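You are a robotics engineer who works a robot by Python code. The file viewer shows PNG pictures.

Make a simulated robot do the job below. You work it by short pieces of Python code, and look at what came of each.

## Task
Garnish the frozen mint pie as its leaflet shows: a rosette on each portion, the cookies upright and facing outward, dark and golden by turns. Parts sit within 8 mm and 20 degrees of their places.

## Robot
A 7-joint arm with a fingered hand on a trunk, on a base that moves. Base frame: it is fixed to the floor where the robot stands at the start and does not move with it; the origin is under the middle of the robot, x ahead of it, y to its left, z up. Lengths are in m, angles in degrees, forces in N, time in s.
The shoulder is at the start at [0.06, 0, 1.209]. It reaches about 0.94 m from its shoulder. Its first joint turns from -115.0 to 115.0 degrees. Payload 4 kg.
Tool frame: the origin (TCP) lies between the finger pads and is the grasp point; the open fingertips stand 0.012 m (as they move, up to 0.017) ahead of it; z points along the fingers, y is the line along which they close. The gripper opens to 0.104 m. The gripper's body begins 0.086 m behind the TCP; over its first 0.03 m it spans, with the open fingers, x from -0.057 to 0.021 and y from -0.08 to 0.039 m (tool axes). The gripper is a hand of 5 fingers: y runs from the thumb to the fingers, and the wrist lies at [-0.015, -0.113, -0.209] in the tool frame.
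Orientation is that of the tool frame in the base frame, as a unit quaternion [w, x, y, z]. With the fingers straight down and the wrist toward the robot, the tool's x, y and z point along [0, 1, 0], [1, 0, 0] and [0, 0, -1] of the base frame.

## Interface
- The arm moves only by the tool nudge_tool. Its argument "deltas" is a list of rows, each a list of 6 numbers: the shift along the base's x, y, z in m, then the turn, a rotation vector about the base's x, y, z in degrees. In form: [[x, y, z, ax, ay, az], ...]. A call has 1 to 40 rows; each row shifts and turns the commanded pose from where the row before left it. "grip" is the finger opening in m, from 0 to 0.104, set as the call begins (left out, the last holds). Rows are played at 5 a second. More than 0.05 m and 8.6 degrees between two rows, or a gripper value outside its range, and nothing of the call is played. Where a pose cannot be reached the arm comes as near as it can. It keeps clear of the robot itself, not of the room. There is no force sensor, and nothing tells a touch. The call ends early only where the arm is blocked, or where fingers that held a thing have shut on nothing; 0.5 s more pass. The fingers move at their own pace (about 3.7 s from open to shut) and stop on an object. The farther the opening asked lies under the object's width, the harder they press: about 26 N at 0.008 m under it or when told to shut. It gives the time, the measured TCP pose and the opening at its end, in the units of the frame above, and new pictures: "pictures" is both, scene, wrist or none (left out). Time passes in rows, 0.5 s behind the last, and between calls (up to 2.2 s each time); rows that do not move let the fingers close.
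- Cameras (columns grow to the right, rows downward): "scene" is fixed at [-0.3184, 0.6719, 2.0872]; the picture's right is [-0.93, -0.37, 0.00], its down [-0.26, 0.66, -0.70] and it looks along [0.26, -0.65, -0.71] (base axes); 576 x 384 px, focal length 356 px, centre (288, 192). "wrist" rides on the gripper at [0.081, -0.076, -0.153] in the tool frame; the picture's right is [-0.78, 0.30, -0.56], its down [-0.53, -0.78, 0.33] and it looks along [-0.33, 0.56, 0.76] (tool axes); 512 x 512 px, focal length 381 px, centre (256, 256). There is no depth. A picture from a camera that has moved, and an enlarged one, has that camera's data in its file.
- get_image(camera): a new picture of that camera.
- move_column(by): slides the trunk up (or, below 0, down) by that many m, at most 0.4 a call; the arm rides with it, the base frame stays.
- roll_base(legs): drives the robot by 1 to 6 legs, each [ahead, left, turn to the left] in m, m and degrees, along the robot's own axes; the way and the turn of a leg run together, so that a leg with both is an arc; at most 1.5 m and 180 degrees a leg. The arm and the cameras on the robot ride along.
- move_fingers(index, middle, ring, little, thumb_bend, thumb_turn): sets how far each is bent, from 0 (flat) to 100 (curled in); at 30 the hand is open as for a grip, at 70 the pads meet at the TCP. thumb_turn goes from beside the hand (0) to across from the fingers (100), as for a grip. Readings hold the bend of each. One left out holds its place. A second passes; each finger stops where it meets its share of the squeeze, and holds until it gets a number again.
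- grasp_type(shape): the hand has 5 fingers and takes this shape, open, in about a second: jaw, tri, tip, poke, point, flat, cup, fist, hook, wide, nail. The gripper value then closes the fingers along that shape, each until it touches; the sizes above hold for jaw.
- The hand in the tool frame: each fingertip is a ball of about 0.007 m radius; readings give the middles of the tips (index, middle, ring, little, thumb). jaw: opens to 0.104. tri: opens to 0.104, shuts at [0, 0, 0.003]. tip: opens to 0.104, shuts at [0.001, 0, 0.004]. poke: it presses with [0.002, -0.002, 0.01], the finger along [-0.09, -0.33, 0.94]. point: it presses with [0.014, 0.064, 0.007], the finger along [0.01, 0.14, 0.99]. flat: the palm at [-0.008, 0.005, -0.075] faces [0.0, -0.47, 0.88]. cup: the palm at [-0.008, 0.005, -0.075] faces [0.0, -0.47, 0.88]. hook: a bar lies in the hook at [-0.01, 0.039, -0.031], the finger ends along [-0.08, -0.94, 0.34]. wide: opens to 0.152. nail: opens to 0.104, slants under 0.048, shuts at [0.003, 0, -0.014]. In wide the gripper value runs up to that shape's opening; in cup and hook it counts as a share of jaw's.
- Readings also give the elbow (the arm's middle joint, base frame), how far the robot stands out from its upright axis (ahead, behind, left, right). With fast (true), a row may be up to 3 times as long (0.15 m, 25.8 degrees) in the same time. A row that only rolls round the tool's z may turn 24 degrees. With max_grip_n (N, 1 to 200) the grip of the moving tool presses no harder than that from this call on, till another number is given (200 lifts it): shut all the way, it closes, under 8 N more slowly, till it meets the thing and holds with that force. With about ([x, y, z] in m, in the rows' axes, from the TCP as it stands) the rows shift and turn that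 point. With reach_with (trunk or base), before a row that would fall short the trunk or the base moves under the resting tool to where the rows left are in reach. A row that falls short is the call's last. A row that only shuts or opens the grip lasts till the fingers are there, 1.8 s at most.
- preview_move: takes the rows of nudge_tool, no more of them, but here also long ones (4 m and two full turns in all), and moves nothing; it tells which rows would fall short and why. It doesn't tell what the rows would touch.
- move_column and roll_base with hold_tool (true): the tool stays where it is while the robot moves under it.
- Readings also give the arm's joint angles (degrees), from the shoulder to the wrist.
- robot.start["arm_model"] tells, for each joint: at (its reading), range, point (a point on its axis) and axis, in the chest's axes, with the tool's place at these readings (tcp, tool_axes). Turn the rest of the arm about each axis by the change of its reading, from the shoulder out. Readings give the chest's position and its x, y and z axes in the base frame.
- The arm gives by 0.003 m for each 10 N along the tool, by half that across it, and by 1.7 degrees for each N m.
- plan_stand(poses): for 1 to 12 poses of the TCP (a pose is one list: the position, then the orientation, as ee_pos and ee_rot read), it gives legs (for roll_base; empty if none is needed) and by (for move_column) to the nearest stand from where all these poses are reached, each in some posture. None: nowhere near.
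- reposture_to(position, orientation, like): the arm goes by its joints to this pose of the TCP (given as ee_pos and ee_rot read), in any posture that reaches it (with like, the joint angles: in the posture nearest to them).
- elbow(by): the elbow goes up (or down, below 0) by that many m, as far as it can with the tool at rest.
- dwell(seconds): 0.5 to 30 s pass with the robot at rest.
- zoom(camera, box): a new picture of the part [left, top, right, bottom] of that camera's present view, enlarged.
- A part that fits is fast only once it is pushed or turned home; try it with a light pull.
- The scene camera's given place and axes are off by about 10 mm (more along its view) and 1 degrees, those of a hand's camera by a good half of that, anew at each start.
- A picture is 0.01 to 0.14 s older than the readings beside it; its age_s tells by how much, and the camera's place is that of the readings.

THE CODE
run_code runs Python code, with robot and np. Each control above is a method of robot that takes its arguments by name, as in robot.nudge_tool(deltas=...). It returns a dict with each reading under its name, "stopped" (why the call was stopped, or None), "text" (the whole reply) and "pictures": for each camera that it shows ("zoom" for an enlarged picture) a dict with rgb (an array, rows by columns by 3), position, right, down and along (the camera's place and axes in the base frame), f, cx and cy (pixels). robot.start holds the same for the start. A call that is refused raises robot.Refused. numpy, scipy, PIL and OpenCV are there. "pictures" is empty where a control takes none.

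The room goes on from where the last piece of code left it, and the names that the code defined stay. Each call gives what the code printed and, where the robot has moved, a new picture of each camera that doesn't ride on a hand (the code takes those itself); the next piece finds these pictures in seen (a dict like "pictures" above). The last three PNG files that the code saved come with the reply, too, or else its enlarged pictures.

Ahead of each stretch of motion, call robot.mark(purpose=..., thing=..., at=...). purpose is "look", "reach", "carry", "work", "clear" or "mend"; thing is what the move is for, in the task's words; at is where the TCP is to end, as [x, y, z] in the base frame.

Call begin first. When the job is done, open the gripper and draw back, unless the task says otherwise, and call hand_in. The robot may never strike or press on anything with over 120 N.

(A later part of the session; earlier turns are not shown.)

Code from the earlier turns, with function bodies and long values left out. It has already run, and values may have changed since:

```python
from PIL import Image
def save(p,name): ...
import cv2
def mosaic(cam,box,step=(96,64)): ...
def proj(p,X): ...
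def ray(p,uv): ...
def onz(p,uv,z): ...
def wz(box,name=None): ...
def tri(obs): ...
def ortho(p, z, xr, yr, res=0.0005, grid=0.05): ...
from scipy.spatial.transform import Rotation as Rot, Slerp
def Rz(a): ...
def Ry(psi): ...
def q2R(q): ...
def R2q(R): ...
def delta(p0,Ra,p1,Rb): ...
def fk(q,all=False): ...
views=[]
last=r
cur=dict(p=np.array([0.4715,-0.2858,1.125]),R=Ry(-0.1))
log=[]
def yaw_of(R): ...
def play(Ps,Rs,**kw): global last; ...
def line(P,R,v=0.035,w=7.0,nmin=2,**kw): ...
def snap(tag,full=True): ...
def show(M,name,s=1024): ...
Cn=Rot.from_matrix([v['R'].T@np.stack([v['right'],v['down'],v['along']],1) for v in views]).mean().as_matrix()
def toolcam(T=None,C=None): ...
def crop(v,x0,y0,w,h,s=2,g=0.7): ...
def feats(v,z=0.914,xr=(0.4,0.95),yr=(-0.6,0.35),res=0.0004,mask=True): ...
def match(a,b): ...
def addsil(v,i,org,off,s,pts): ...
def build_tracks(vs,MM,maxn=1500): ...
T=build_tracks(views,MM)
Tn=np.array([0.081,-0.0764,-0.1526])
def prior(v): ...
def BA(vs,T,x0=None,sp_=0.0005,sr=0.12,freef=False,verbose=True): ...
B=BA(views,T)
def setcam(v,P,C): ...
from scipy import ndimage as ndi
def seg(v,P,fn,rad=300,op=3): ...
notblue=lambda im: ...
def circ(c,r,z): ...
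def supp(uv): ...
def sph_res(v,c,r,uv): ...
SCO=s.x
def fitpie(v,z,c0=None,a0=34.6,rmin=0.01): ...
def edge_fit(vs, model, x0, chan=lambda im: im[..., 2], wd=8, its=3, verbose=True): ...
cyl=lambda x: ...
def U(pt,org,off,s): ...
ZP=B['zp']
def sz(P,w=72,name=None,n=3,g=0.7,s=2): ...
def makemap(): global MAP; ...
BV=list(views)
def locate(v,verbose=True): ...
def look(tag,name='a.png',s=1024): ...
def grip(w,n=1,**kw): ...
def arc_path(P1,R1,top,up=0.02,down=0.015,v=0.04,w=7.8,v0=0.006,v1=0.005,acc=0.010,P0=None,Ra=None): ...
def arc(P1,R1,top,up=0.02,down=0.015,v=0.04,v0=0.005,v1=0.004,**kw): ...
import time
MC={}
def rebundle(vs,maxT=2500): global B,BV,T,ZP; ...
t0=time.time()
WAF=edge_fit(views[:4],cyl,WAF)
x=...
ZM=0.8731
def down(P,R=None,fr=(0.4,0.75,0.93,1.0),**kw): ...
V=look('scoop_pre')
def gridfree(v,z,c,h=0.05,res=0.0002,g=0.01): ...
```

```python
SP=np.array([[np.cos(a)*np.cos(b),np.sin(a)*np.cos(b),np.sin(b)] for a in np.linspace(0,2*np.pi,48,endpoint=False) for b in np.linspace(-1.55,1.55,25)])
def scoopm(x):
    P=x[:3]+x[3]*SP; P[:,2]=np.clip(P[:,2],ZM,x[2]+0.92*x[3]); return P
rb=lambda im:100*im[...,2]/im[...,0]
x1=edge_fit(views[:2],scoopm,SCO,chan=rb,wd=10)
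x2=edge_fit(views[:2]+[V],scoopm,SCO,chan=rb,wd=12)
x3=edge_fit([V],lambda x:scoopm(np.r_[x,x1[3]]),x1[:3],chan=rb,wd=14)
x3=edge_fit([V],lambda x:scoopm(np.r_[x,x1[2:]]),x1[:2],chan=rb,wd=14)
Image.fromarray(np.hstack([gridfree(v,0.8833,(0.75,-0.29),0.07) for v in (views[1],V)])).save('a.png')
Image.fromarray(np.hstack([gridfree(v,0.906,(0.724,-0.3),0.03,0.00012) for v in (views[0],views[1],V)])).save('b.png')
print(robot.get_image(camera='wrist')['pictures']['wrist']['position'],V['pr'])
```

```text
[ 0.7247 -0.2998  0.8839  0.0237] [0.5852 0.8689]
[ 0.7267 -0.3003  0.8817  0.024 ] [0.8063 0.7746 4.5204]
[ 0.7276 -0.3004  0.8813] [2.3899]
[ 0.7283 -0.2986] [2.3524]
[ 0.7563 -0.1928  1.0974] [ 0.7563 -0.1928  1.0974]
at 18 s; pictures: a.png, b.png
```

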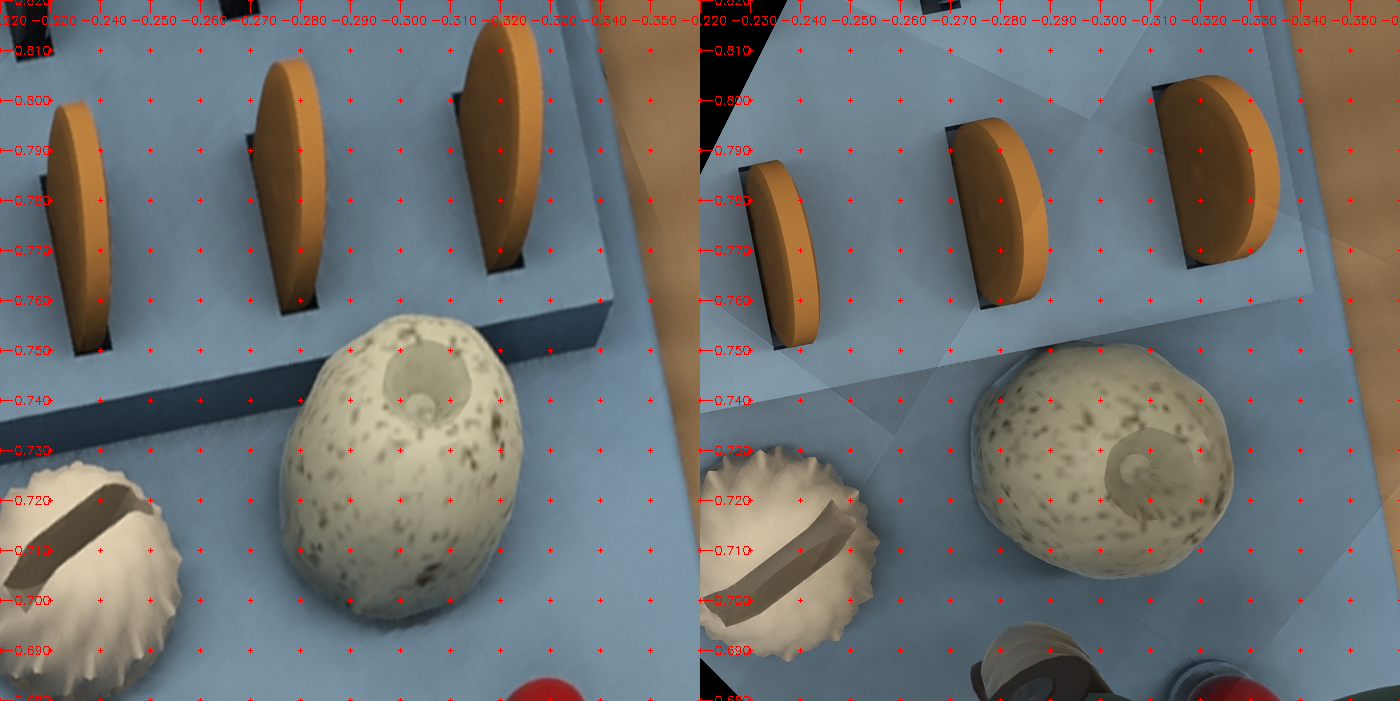

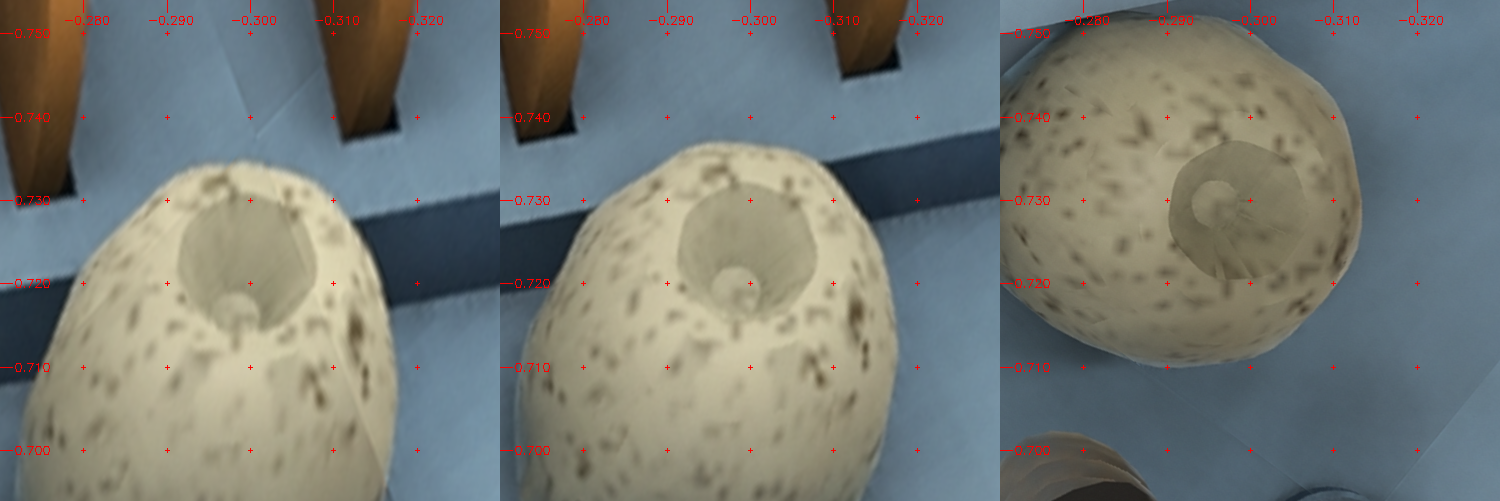

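```python
down([0.7256,-0.3003,0.8907],Ry(-68),fr=(0.1,0.3,0.55,0.78,0.93,1.0),grip=0.055)
V=look('scoop_down'); print(last['fingertips'])
p=sz(cur['p'],60,'b.png')
```

```text
t 20.1 n 6 cmd [ 0.7256 -0.3003  0.8907] yaw -68.0 err mm [-1.4  0.1 -0.3] deg [0.18 0.27 0.49] w 0.0542 stop None q [51.1, 71.2, 44.0, 82.5, 74.9, -53.7, -70.7]
loc scoop_down inl 0 / 0 corr [0. 0. 0. 0. 0. 0.] tcp [ 0.7241 -0.3002  0.8895] vs cmd [-1.5  0.1 -1.2] [0.17 0.26 0.42]
[[0.0092, 0.0349, 0.0033], [-0.0092, 0.0342, 0.0038], [-0.0246, -0.0067, -0.0543], [-0.0362, -0.0073, -0.0619], [0.0004, -0.0348, 0.0023]]
at 20 s; pictures: scene, a.png, b.png
```

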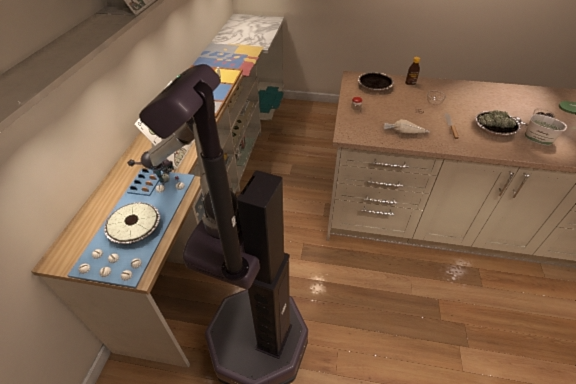

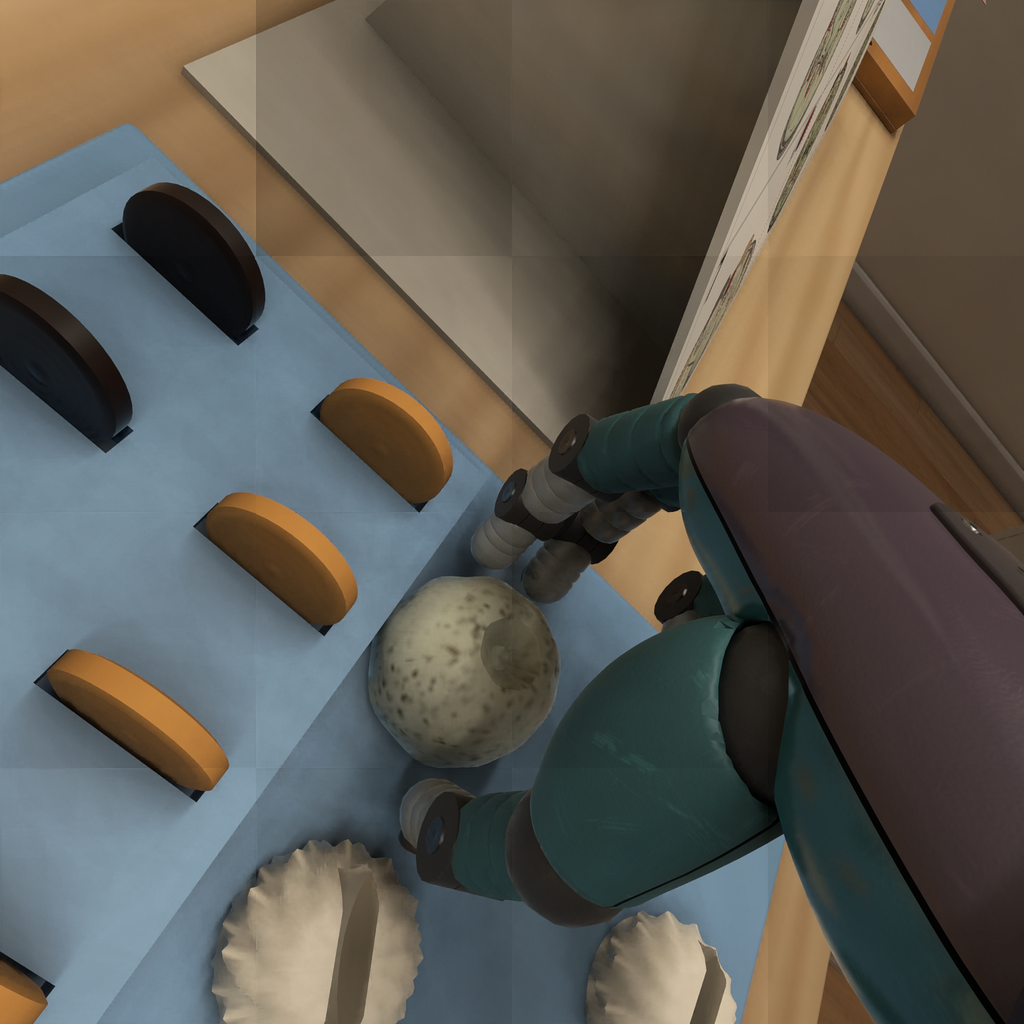

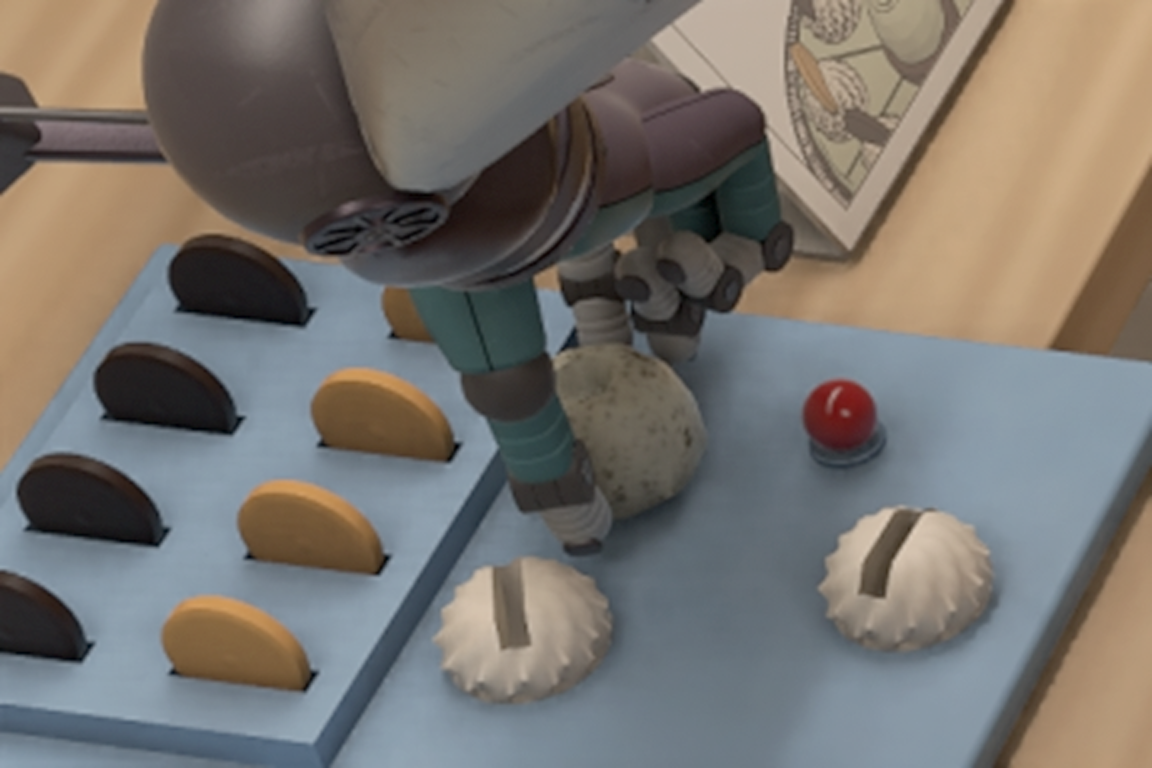

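```python
P=cur['p']+[0.002,0,-0.001]
play([P]*4,[cur['R']]*4,grip=0.032); print(last['fingertips'])
V=look('scoop_grip')
```

```text
t 21.5 n 4 cmd [ 0.7276 -0.3003  0.8897] yaw -68.0 err mm [ 0.1  0.9 -0.9] deg [0.18 0.27 0.6 ] w 0.0392 stop None q [50.8, 71.5, 44.1, 81.9, 75.0, -53.8, -71.1]
[[0.0082, 0.0255, 0.0038], [-0.0091, 0.0262, 0.004], [-0.0253, -0.0068, -0.0616], [-0.0364, -0.0087, -0.0668], [0.0008, -0.0284, 0.0032]]
loc scoop_grip inl 0 / 0 corr [0. 0. 0. 0. 0. 0.] tcp [ 0.7271 -0.3001  0.8883] vs cmd [-0.5  0.2 -1.4] [0.15 0.19 0.5 ]
at 22 s; pictures: scene, a.png
```

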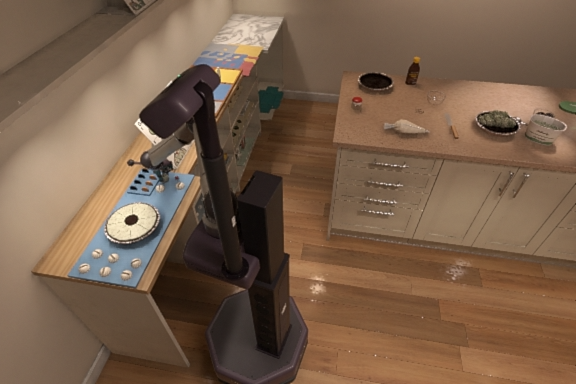

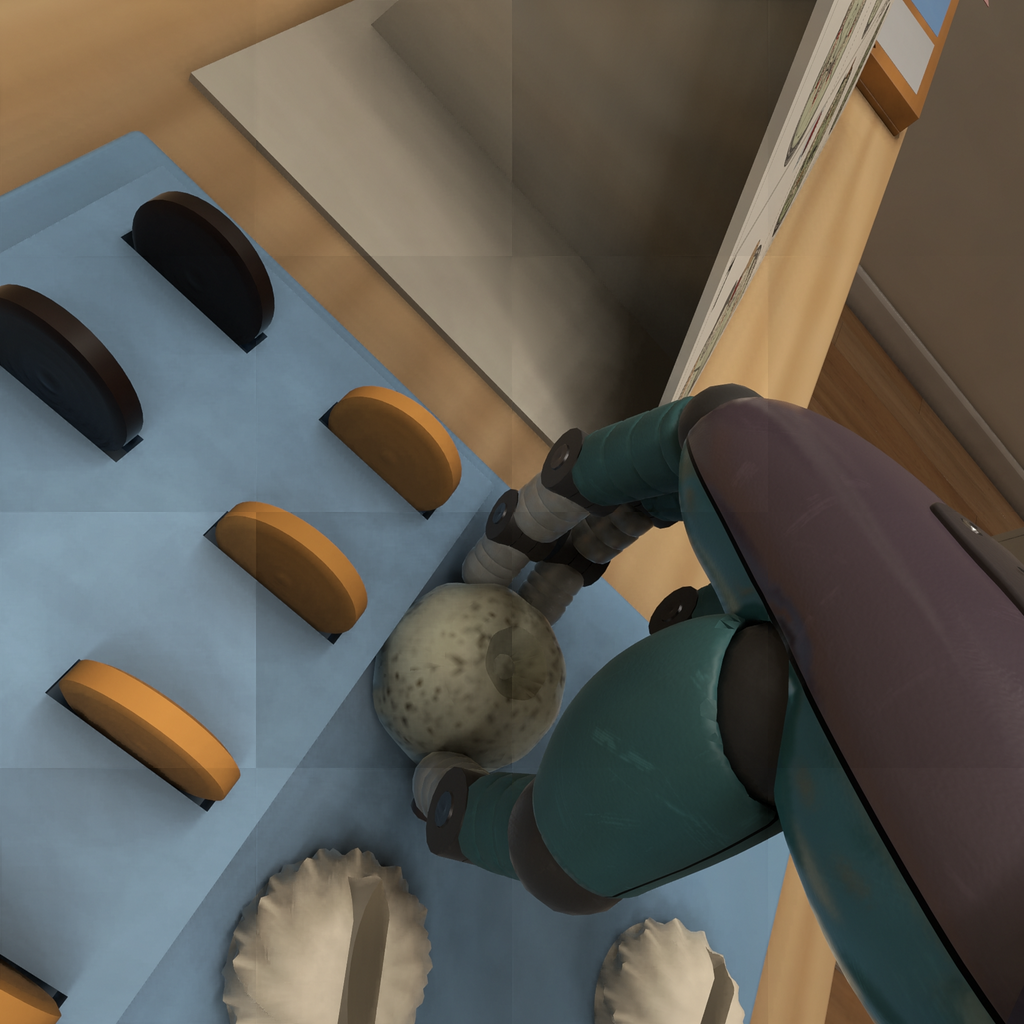

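```python
Vg=V
tc=toolcam(Tn+B['dT'],B['dC']@Cn)
def onx(uv,x):
    d=ray(tc,np.array(uv,float)); return tc['position']+d*(x-tc['position'][0])/d[0]
for n,uv,x in [('dip39',(501,513),0.0155),('pip39',(561,453),0.0175),('dip54',(509,492),0.0165),('pip54',(567,440),0.018),('dip74',(521,472),0.0165),('pip74',(576,431),0.018),('ip39',(443,812),0.0105),('ip54',(436,833),0.0105),('ip74',(425,870),0.0105),('tm39',(560,845),0.003),('tm54',(558,862),0.003)]:
    print(n,onx(np.array(uv)*2,x),onx(np.array(uv)*2,x+0.002))
robot.mark(purpose='carry',thing='mint scoop',at=[0.6776,-0.002,0.937])
arc([0.677,-0.002,0.952],Ry(-35),0.975,up=0.035,down=0.005,v=0.035,v0=0.003)
V=look('scoop_over'); print(last['fingertips'])
p=sz(cur['p'],60,'b.png')
```

```text
dip39 [ 0.0155  0.0366 -0.0065] [ 0.0175  0.0334 -0.0112]
pip39 [ 0.0175  0.0429 -0.0319] [ 0.0195  0.0394 -0.0359]
dip54 [ 0.0165  0.042  -0.0088] [ 0.0185  0.0385 -0.0135]
pip54 [ 0.018   0.0458 -0.0336] [ 0.02    0.0421 -0.0376]
dip74 [ 0.0165  0.0476 -0.0115] [ 0.0185  0.0439 -0.0161]
pip74 [ 0.018   0.0471 -0.0366] [ 0.02    0.0434 -0.0404]
ip39 [ 0.0105 -0.0394 -0.0205] [ 0.0125 -0.0403 -0.0244]
ip54 [ 0.0105 -0.0434 -0.0206] [ 0.0125 -0.0441 -0.0245]
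ip74 [ 0.0105 -0.0501 -0.0212] [ 0.0125 -0.0507 -0.0251]
tm39 [ 0.003  -0.0426 -0.0497] [ 0.005  -0.0433 -0.0525]
tm54 [ 0.003  -0.0453 -0.0503] [ 0.005  -0.046  -0.0531]
t 23.0 n 16 cmd [ 0.677 -0.002  0.952] yaw -35.0 err mm [  47.7 -286.2    3.3] deg [ -0.     0.26 -30.51] w 0.0307 stop stopped in row 5: the held thing left the tool; the commanded pose is now the measured one q [52.8, 63.4, 47.7, 86.5, 80.9, -55.3, -76.2]
time: 23.0
ee_pos: [0.7247, -0.2882, 0.9553]
ee_rot: [-0.001, 0.977, 0.212, -0.002]
width: 0.0307
shape: tri
bend: [58.0, 58.0, 95.0, 96.0, 58.0, 100.0]
fingertips: [[0.0088, 0.0225, 0.0037], [-0.0096, 0.0231, 0.0039], [-0.0252, -0.0067, -0.056], [-0.0361, -0.0079, -0.0625], [0.0002, -0.0234, 0.0032]]
joint angles: [52.8, 63.4, 47.7, 86.5, 80.9, -55.3, -76.2]
elbow: [0.3801, -0.2462, 1.3664]
joints allow a turn about the tool's z of: [100.0, -50.0]
trunk travel left (down, up): [-0.789, 0.201]
robot x, y, heading: [0.1319, -0.0053, -0.1]
stands out: [0.631, 0.276, 0.276, 0.352]
chest position: [0.1338, -0.0001, 1.2089]
chest axes: [[1.0, 0.0021, -0.0015], [-0.0021, 1.0, 0.0005], [0.0015, -0.0005, 1.0]]
stopped in row 5: the held thing left the tool; the commanded pose is now the measured one
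loc scoop_over inl 0 / 2 corr [0. 0. 0. 0. 0. 0.] tcp [ 0.7245 -0.2883  0.9548] vs cmd [  47.5 -286.3    2.8] [  0.04   0.16 -30.48]
[[0.0088, 0.0225, 0.0037], [-0.0096, 0.0231, 0.0039], [-0.0252, -0.0067, -0.056], [-0.0361, -0.0079, -0.0625], [0.0002, -0.0234, 0.0032]]
at 23 s; pictures: scene, a.png, b.png
```

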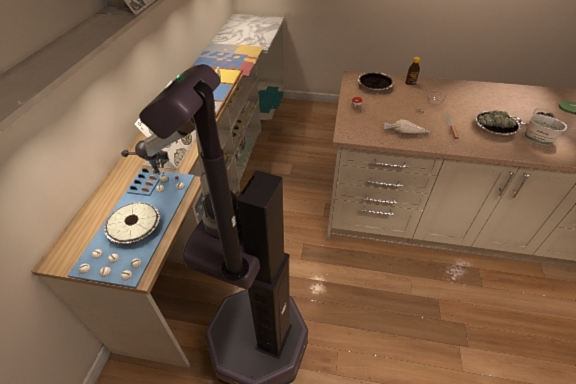

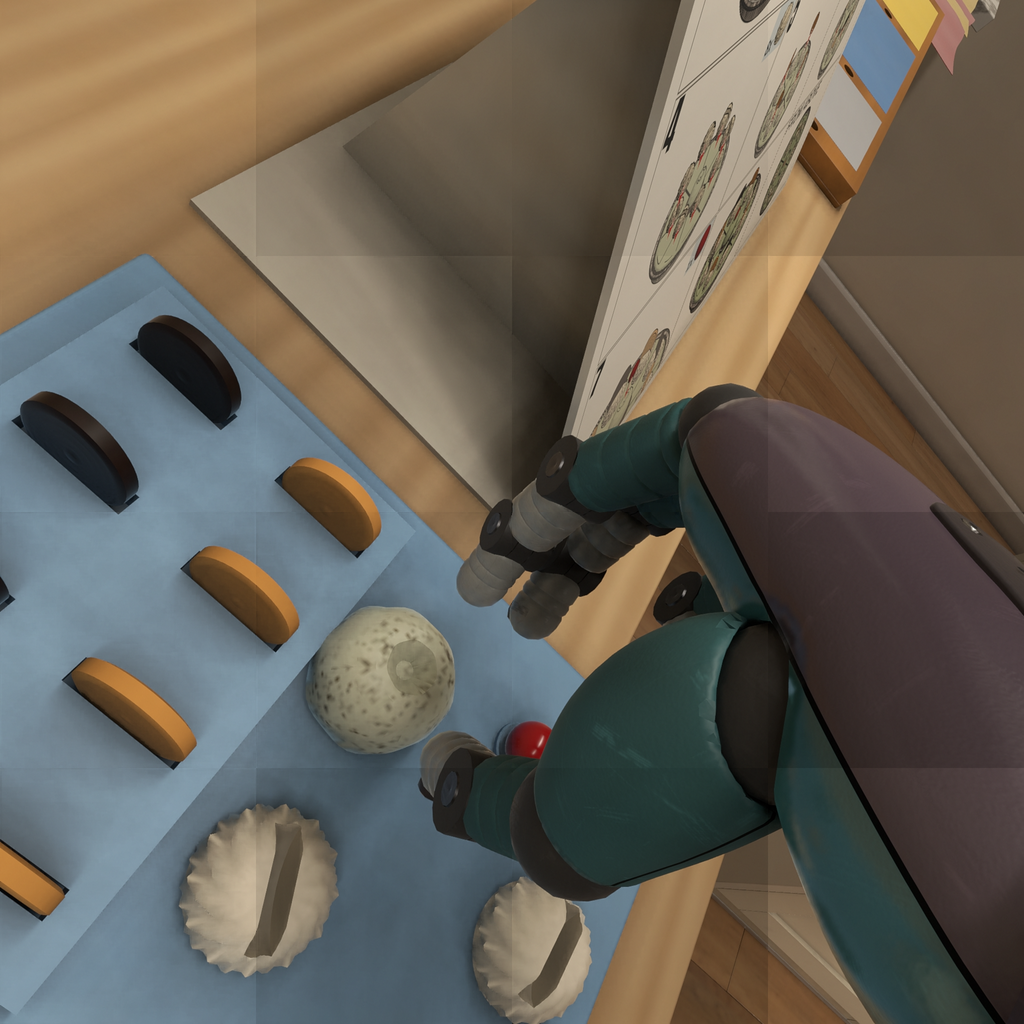

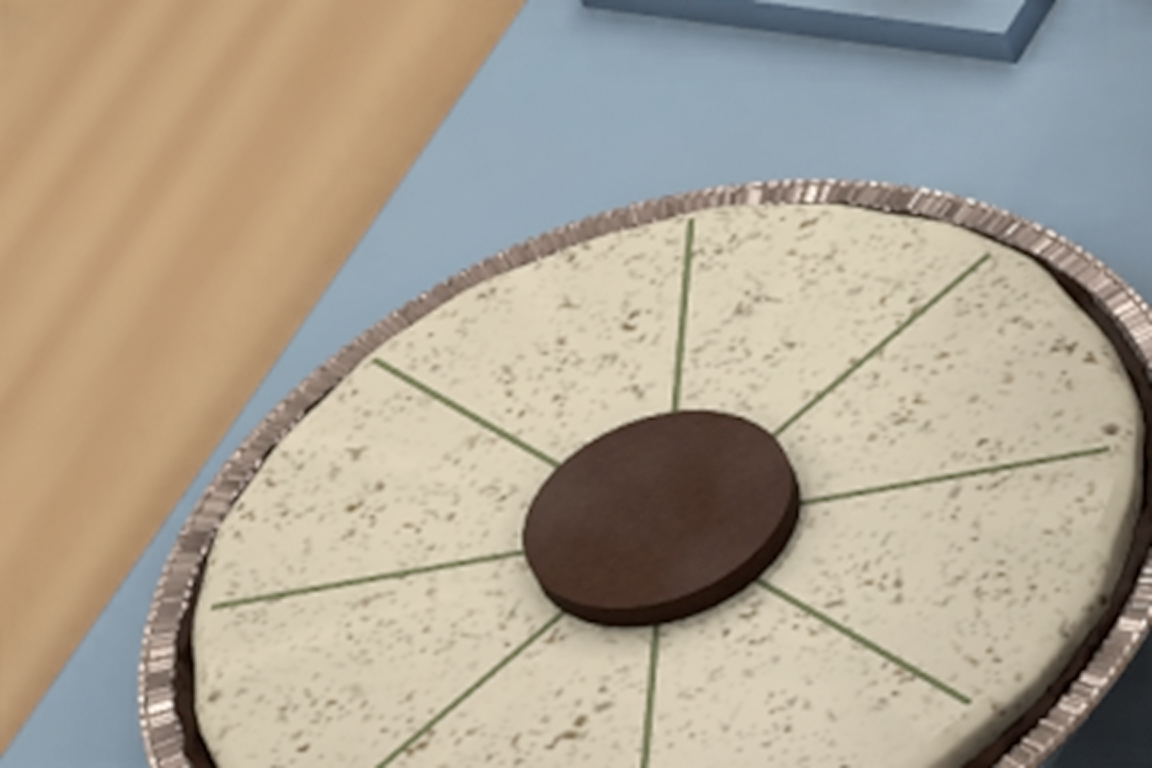

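```python
cur['p']=np.array([0.7246,-0.2882,0.955]); cur['R']=V['tR'].copy()
def unwrap(v,c,rf,az,zs):
    A,Zz=np.meshgrid(np.radians(az),zs); r=rf(Zz)
    uv=proj(v,np.stack([c[0]+r*np.cos(A),c[1]+r*np.sin(A),ZM+Zz],-1)).astype(np.float32)
    g=cv2.remap(v['rgb'][...,1].astype(np.float32),uv[...,0],uv[...,1],cv2.INTER_CUBIC); g=np.log(g.clip(1)); return cv2.GaussianBlur(g,(0,0),1)-cv2.GaussianBlur(g,(0,0),5)
zs=np.arange(0.0,0.029,0.0002); c=[0.7271,-0.3006]
base=lambda z:np.sqrt(np.maximum(0.0225**2-(z-0.008)**2,1e-5))
for az in (np.arange(130,160,0.5),np.arange(160,190,0.5),np.arange(190,220,0.5)):
    drs=np.arange(-0.005,0.004,0.0002); sc=[]
    for dr in drs:
        I=[unwrap(v,c,lambda z:base(z)+dr,az,zs) for v in views[:3]]
        sm=lambda a:ndi.gaussian_filter1d(a.sum(1),5)
        sc.append(sum(sm(I[i]*I[j])/np.sqrt(sm(I[i]**2)*sm(I[j]**2)) for i,j in((0,1),(0,2),(1,2)))/3)
    sc=np.array(sc)
    print([(round(z*1e3),round(float(base(z)+drs[sc[:,k].argmax()])*1e3,1),round(float(sc[:,k].max()),2)) for k,z in list(enumerate(zs))[::10]])
Image.fromarray(np.hstack([gridfree(v,0.902,(0.727,-0.3),0.03,0.00012) for v in views[-4:-2]+[V]])).save('a.png')
c0=proj(views[0],[0.727,-0.3,0.885]).astype(int)
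p=sz([0.715,-0.295,0.893],30)
Image.fromarray(np.hstack([crop(views[0],c0[0]-96,c0[1]-96,192,192,4),crop(p,96,0,384,384,2)])).save('b.png')
```

```text
[(0, 24.8, 0.79), (2, 23.5, 0.81), (4, 24.3, 0.86), (6, 24.0, 0.91), (8, 24.3, 0.95), (10, 24.2, 0.96), (12, 24.1, 0.96), (14, 23.3, 0.97), (16, 22.8, 0.98), (18, 22.2, 0.97), (20, 21.2, 0.95), (22, 20.0, 0.94), (24, 18.6, 0.9), (26, 16.7, 0.97), (28, 14.1, 0.98)]
[(0, 24.8, 0.55), (2, 23.9, 0.53), (4, 23.7, 0.64), (6, 24.2, 0.74), (8, 24.3, 0.85), (10, 24.2, 0.97), (12, 24.1, 0.98), (14, 23.5, 0.96), (16, 22.8, 0.96), (18, 22.0, 0.96), (20, 21.0, 0.97), (22, 19.8, 0.96), (24, 18.8, 0.96), (26, 16.9, 0.96), (28, 14.1, 0.98)]
[(0, 23.0, 0.59), (2, 23.9, 0.28), (4, 20.1, 0.11), (6, 23.2, 0.26), (8, 23.5, 0.61), (10, 23.8, 0.74), (12, 23.5, 0.75), (14, 23.5, 0.76), (16, 23.4, 0.54), (18, 22.2, 0.55), (20, 21.4, 0.58), (22, 19.0, 0.49), (24, 18.4, 0.49), (26, 8.5, 0.65), (28, 7.7, 0.88)]
at 23 s; pictures: a.png, b.png
```

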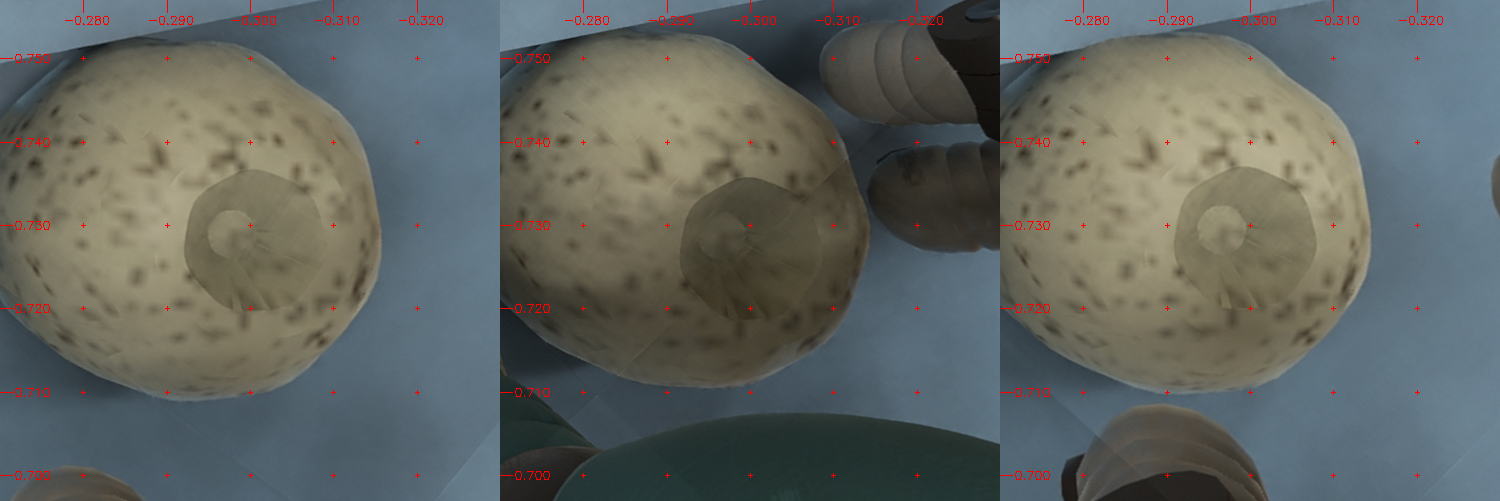

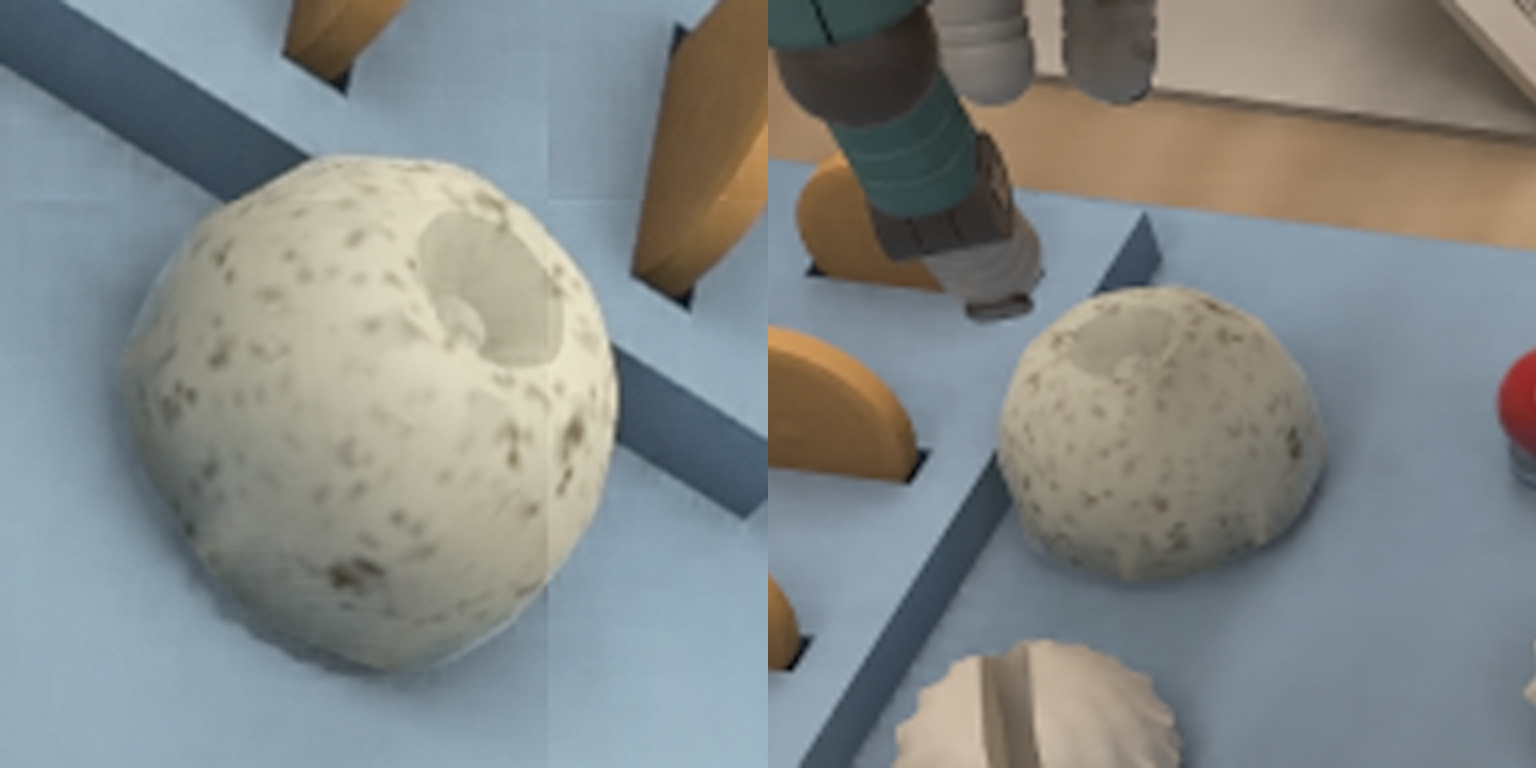

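```python
def draw_tips(v,x0=700,y0=1000,w=520,h=700,s=1.4):
    im=crop(v,x0,y0,w,h,s)
    for i,r_ in ((0,0.0066),(1,0.0066),(4,0.0078)):
        d=v['tips'][i]-tc['position']; d/=np.linalg.norm(d); a=np.cross(d,[0,0,1]);a/=np.linalg.norm(a);b=np.cross(d,a)
        th=np.linspace(0,6.28,40)[:,None]
        for u in proj(tc,v['tips'][i]+r_*(np.cos(th)*a+np.sin(th)*b)): cv2.circle(im,(int((u[0]-x0)*s),int((u[1]-y0)*s)),1,(255,0,0),-1)
    return im
byt=lambda t:[v for v in views if v['tag']==t][-1]
Image.fromarray(np.hstack([draw_tips(byt('scoop_down')),draw_tips(byt('scoop_grip'))])).save('a.png')
Image.fromarray(np.hstack([draw_tips(byt('wafer_grip')),draw_tips(byt('wafer_over'))])).save('b.png')
for l in log: print(l['r']['time'],l['r']['width'],l['r']['bend'],l['r']['fingertips'][0],l['r']['fingertips'][4])
```

```text
5.3 0.0737 [41.0, 41.0, 95.0, 96.0, 42.0, 99.0] [0.0096, 0.0439, 0.0039] [0.0005, -0.0451, 0.0027]
6.8 0.0737 [41.0, 41.0, 95.0, 96.0, 42.0, 99.0] [0.0096, 0.0439, 0.0039] [0.0005, -0.0451, 0.0027]
8.1 0.0737 [41.0, 41.0, 95.0, 96.0, 42.0, 99.0] [0.0096, 0.0439, 0.0039] [0.0005, -0.0451, 0.0027]
9.4 0.0518 [50.0, 50.0, 99.0, 100.0, 50.0, 100.0] [0.0094, 0.0326, 0.0045] [0.0003, -0.0341, 0.0036]
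12.5 0.051 [50.0, 50.0, 100.0, 100.0, 50.0, 100.0] [0.0094, 0.0326, 0.0045] [0.0003, -0.0341, 0.0036]
13.6 0.051 [50.0, 50.0, 100.0, 100.0, 50.0, 100.0] [0.0094, 0.0326, 0.0045] [0.0003, -0.0341, 0.0036]
15.1 0.0684 [44.0, 45.0, 96.0, 96.0, 44.0, 99.0] [0.0094, 0.0397, 0.0036] [0.0, -0.0415, 0.0028]
18.4 0.0684 [44.0, 45.0, 95.0, 96.0, 44.0, 99.0] [0.0094, 0.0397, 0.0036] [0.0, -0.0415, 0.0028]
20.1 0.0542 [49.0, 49.0, 95.0, 96.0, 49.0, 100.0] [0.0092, 0.0349, 0.0033] [0.0004, -0.0348, 0.0023]
21.5 0.0392 [55.0, 56.0, 99.0, 100.0, 55.0, 100.0] [0.0082, 0.0255, 0.0038] [0.0008, -0.0284, 0.0032]
23.0 0.0307 [58.0, 58.0, 95.0, 96.0, 58.0, 100.0] [0.0088, 0.0225, 0.0037] [0.0002, -0.0234, 0.0032]
at 23 s; pictures: a.png, b.png
```

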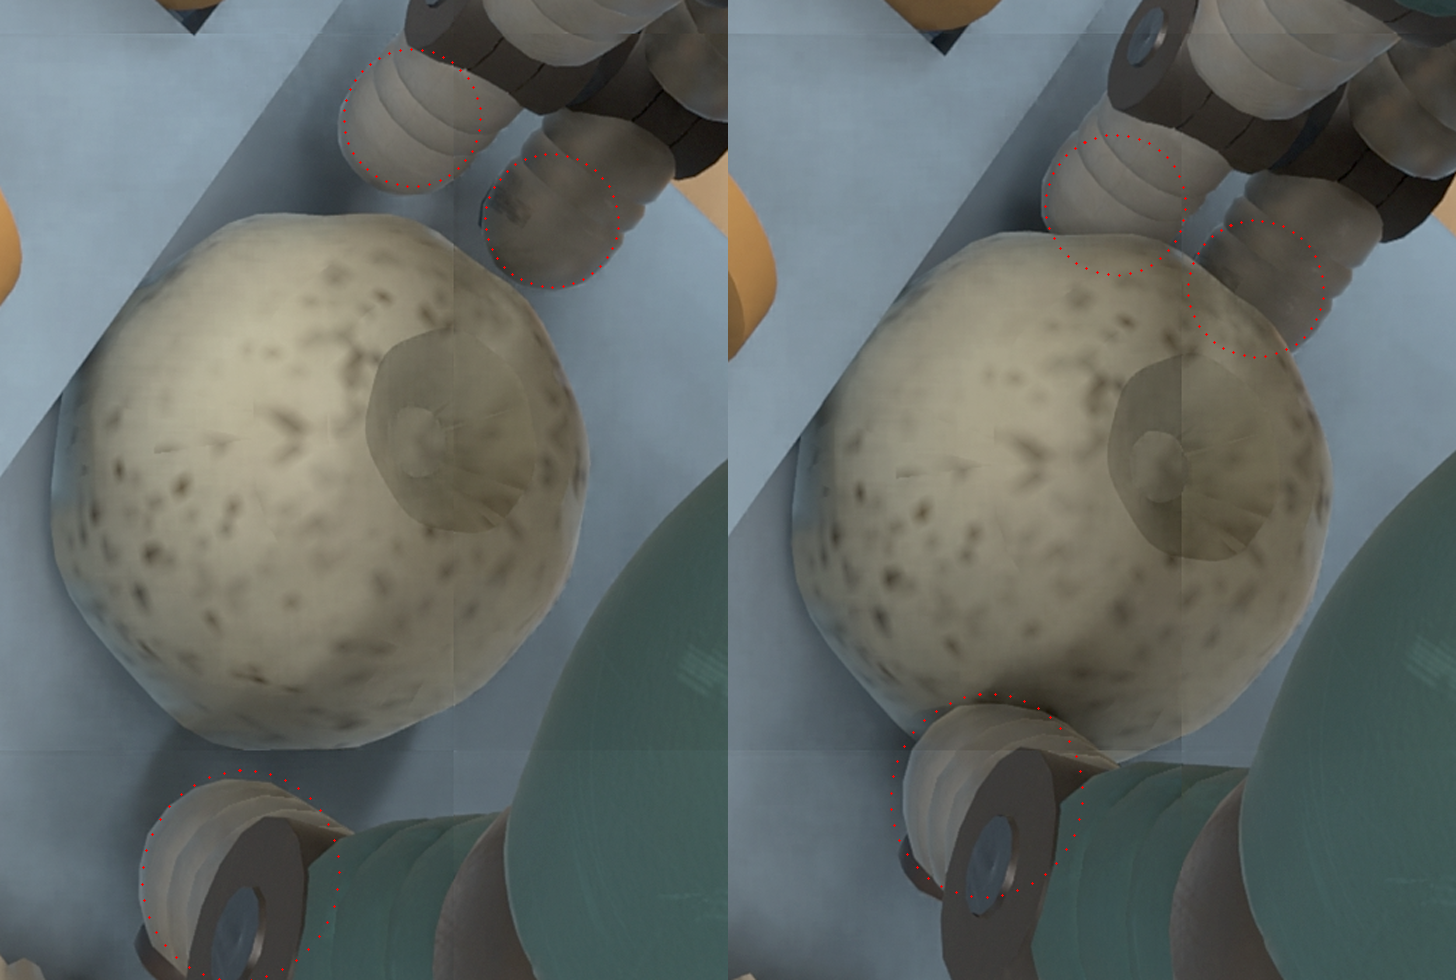

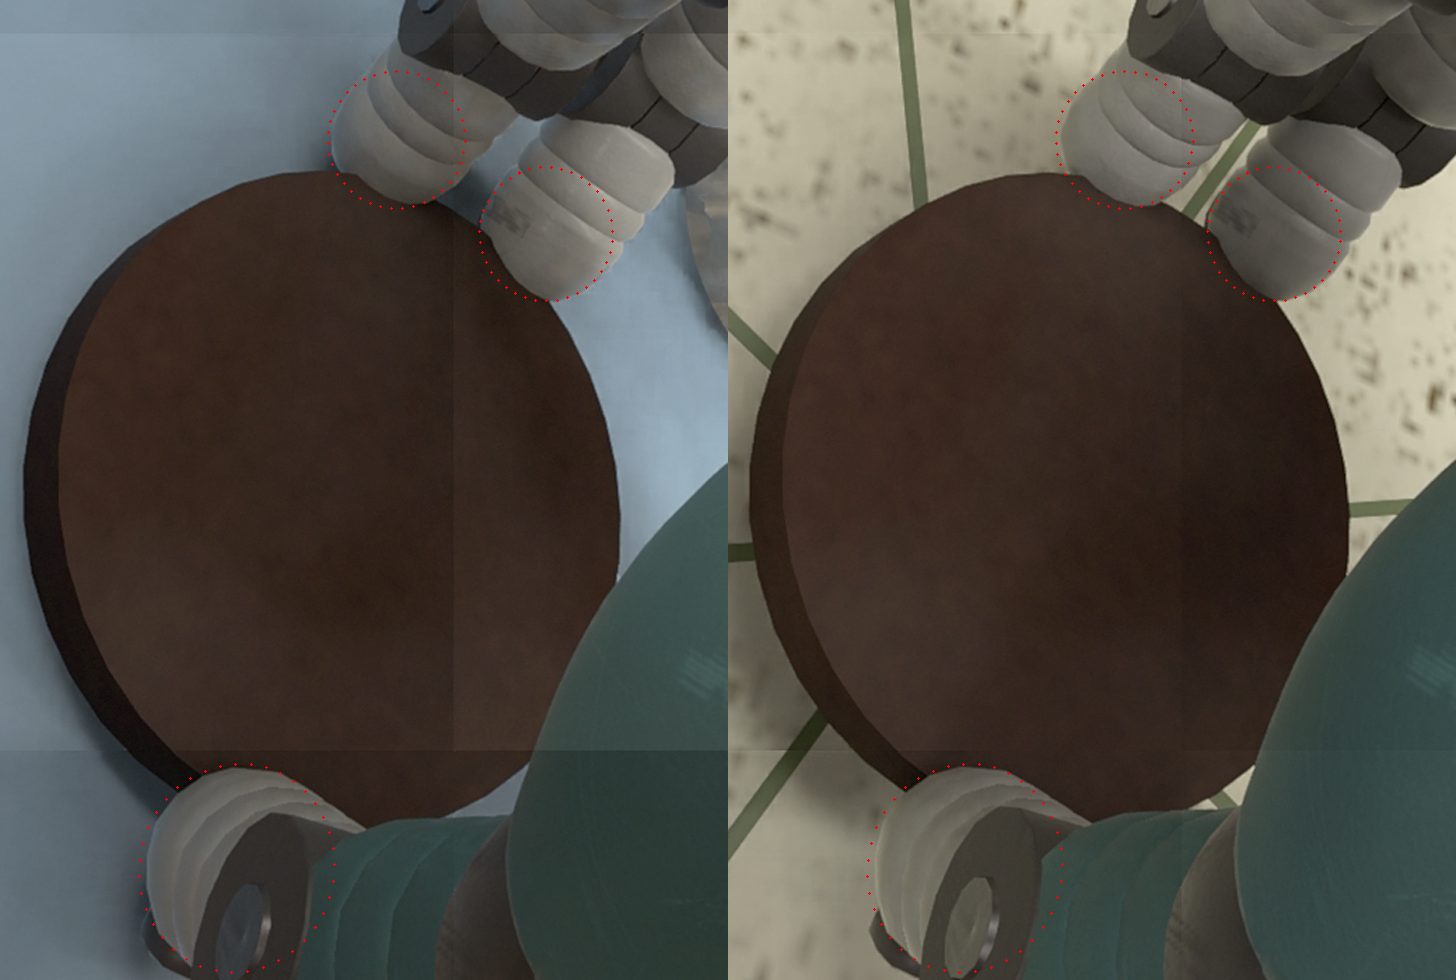

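```python
_play=play
def play(Ps,Rs,**kw):
    r=_play(Ps,Rs,**kw)
    if r['stopped']:
        cur['p']=np.array(r['ee_pos']); cur['R']=q2R(r['ee_rot']); raise RuntimeError('stopped')
    return r
robot.mark(purpose='mend',thing='mint scoop',at=[0.7275,-0.300,0.885])
Pt=np.array([0.728,-0.3002,0.8862]); Rt=Ry(-73)
down(Pt,Rt,fr=(0.06,0.18,0.33,0.48,0.63,0.78,0.9,0.97,1.0),grip=0.052)
V=look('scoop_down2'); print(last['fingertips'])
Image.fromarray(np.hstack([gridfree(V,0.902,(0.727,-0.3),0.03,0.00012),gridfree(V,0.8833,(0.77,-0.28),0.05,0.0002)[:500]])).save('b.png')
```

```text
t 25.2 n 9 cmd [ 0.728  -0.3002  0.8862] yaw -73.0 err mm [ 0.1 -0.7  0.7] deg [0.1  0.13 0.02] w 0.0501 stop None q [48.4, 71.9, 42.6, 79.6, 77.9, -56.5, -67.8]
loc scoop_down2 inl 0 / 0 corr [0. 0. 0. 0. 0. 0.] tcp [ 0.7282 -0.3006  0.8856] vs cmd [ 0.2 -0.4 -0.6] [ 0.04  0.16 -0.07]
[[0.0089, 0.0328, 0.0036], [-0.0085, 0.0325, 0.004], [-0.0252, -0.0067, -0.056], [-0.0361, -0.0079, -0.0625], [-0.0001, -0.0344, 0.0021]]
Traceback (most recent call last):
  File "code30", line 12, in <module>
    Image.fromarray(np.hstack([gridfree(V,0.902,(0.727,-0.3),0.03,0.00012),gridfree(V,0.8833,(0.77,-0.28),0.05,0.0002)[:500]])).save('b.png')
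                    ~~~~~~~~~^^^^^^^^^^^^^^^^^^^^^^^^^^^^^^^^^^^^^^^^^^^^^^^^^^^^^^^^^^^^^^^^^^^^^^^^^^^^^^^^^^^^^^^^^^^^^^^^^
ValueError: all the input array dimensions except for the concatenation axis must match exactly, but along dimension 0, the array at index 0 has size 501 and the array at index 1 has size 500
at 25 s; pictures: scene, a.png
```

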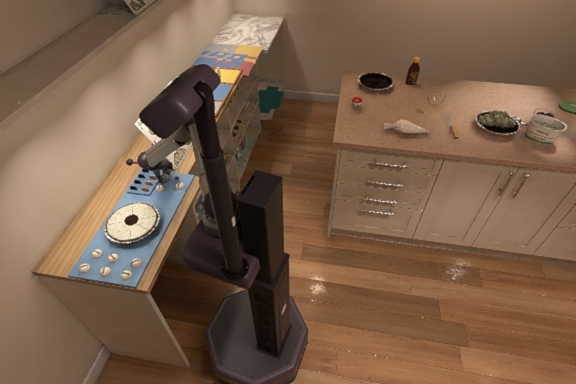

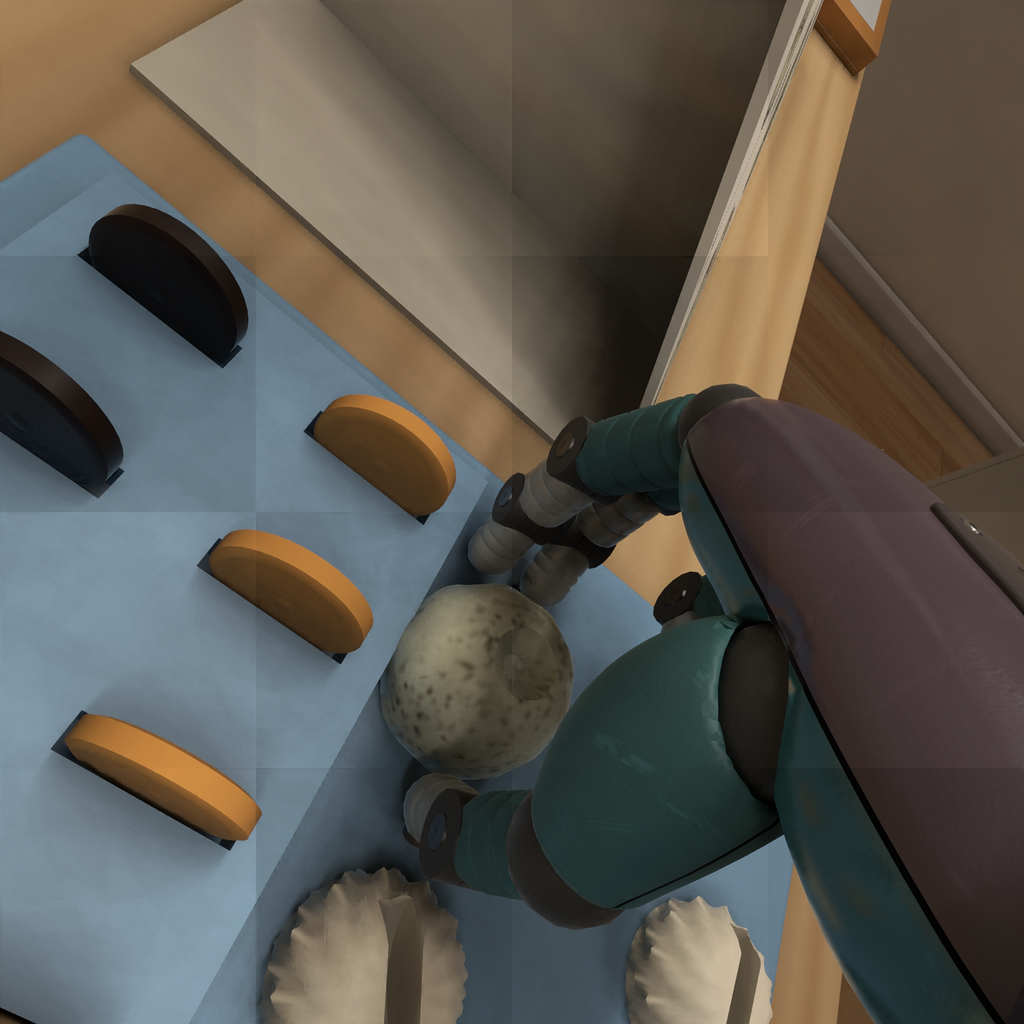

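```python
fr=[((680,300),(0,0),4),((510,530),(480,0),4),((840,880),(960,0),4)]
RB=tri([(v,U(p,*f)) for v,p,f in zip(views,[(112,270),(606,275),(1085,281)],fr)])[0]; RT=tri([(v,U(p,*f)) for v,p,f in zip(views,[(159,193),(649,202),(1165,217)],fr)])[0]; print(RB,RT)
ZM=RB[2]; ZR=RT[2]
o=[ortho(v,ZR,(0.72,0.88),(-0.35,-0.15),0.00025,0.01) for v in (views[1],V)]
Image.fromarray(np.hstack(o)).save('a.png')
```

```text
[ 0.7275 -0.1797  0.873 ] [ 0.7279 -0.1797  0.8832]
at 25 s; pictures: a.png
```

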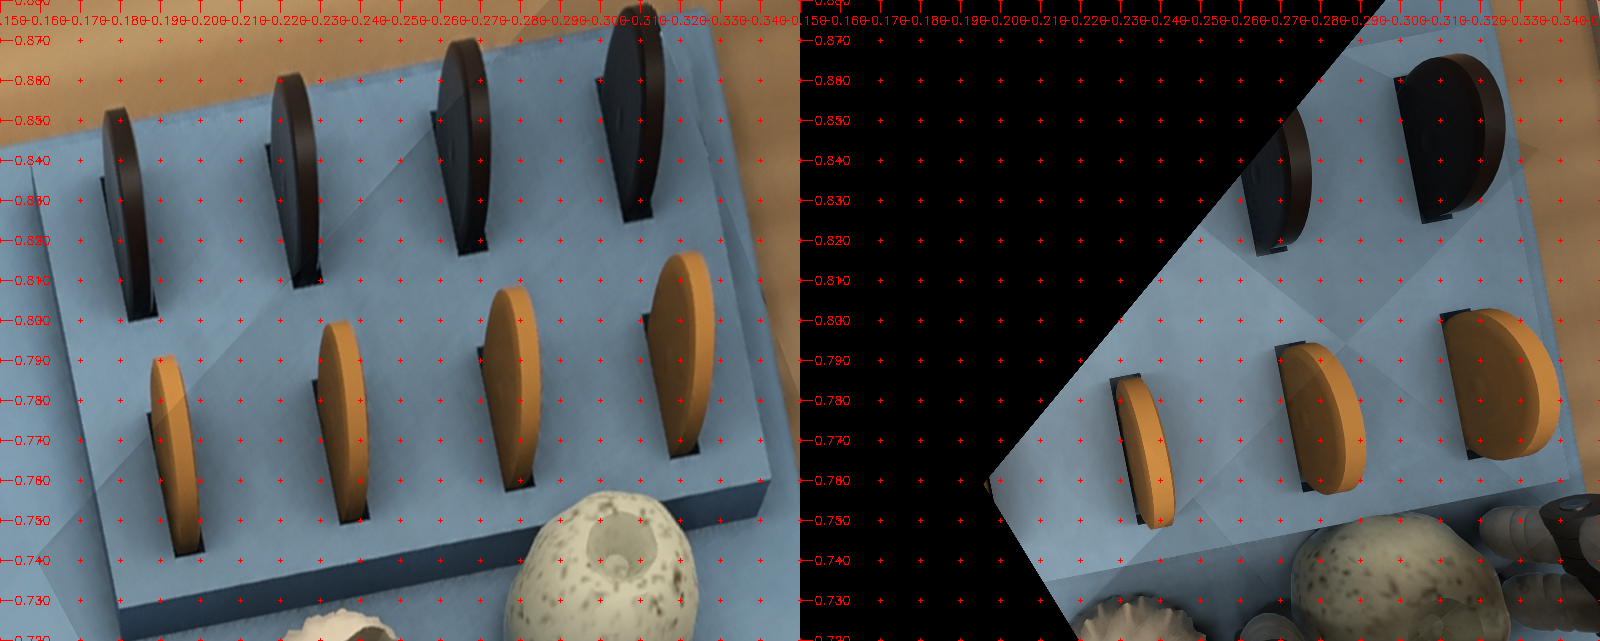

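```python
P=cur['p']+[0,0,-0.0013]
play([P]*4,[cur['R']]*4,grip=0.028); print(last['fingertips'])
Vg=look('scoop_grip2',None)
robot.mark(purpose='carry',thing='mint scoop',at=[0.6776,-0.002,0.933])
play([P+[0,0,z] for z in (0.002,0.006,0.012,0.018)],[cur['R']]*4)
V=look('scoop_lift',None)
Image.fromarray(np.hstack([draw_tips(Vg),draw_tips(V)])).save('a.png')
```

```text
t 26.5 n 4 cmd [ 0.728  -0.3002  0.8849] yaw -73.0 err mm [ 0.1 -0.3  1. ] deg [0.1  0.13 0.02] w 0.0411 stop None q [48.3, 72.0, 42.6, 79.7, 77.8, -56.4, -67.7]
[[0.0088, 0.0282, 0.0036], [-0.0089, 0.0288, 0.0031], [-0.0257, -0.0074, -0.06], [-0.035, -0.0078, -0.0662], [-0.0004, -0.0267, 0.0035]]
loc scoop_grip2 inl 0 / 0 corr [0. 0. 0. 0. 0. 0.] tcp [ 0.7279 -0.3004  0.8856] vs cmd [-0.1 -0.2  0.7] [0.04 0.16 0.02]
t 28.0 n 4 cmd [ 0.728  -0.3002  0.9029] yaw -73.0 err mm [-1.  -0.5  0.5] deg [0.1  0.13 0.02] w 0.0409 stop None q [48.9, 69.9, 43.4, 80.6, 79.5, -57.1, -69.0]
loc scoop_lift inl 0 / 0 corr [0. 0. 0. 0. 0. 0.] tcp [ 0.7272 -0.3007  0.9036] vs cmd [-0.8 -0.5  0.7] [ 0.05  0.13 -0.02]
at 28 s; pictures: scene, a.png
```

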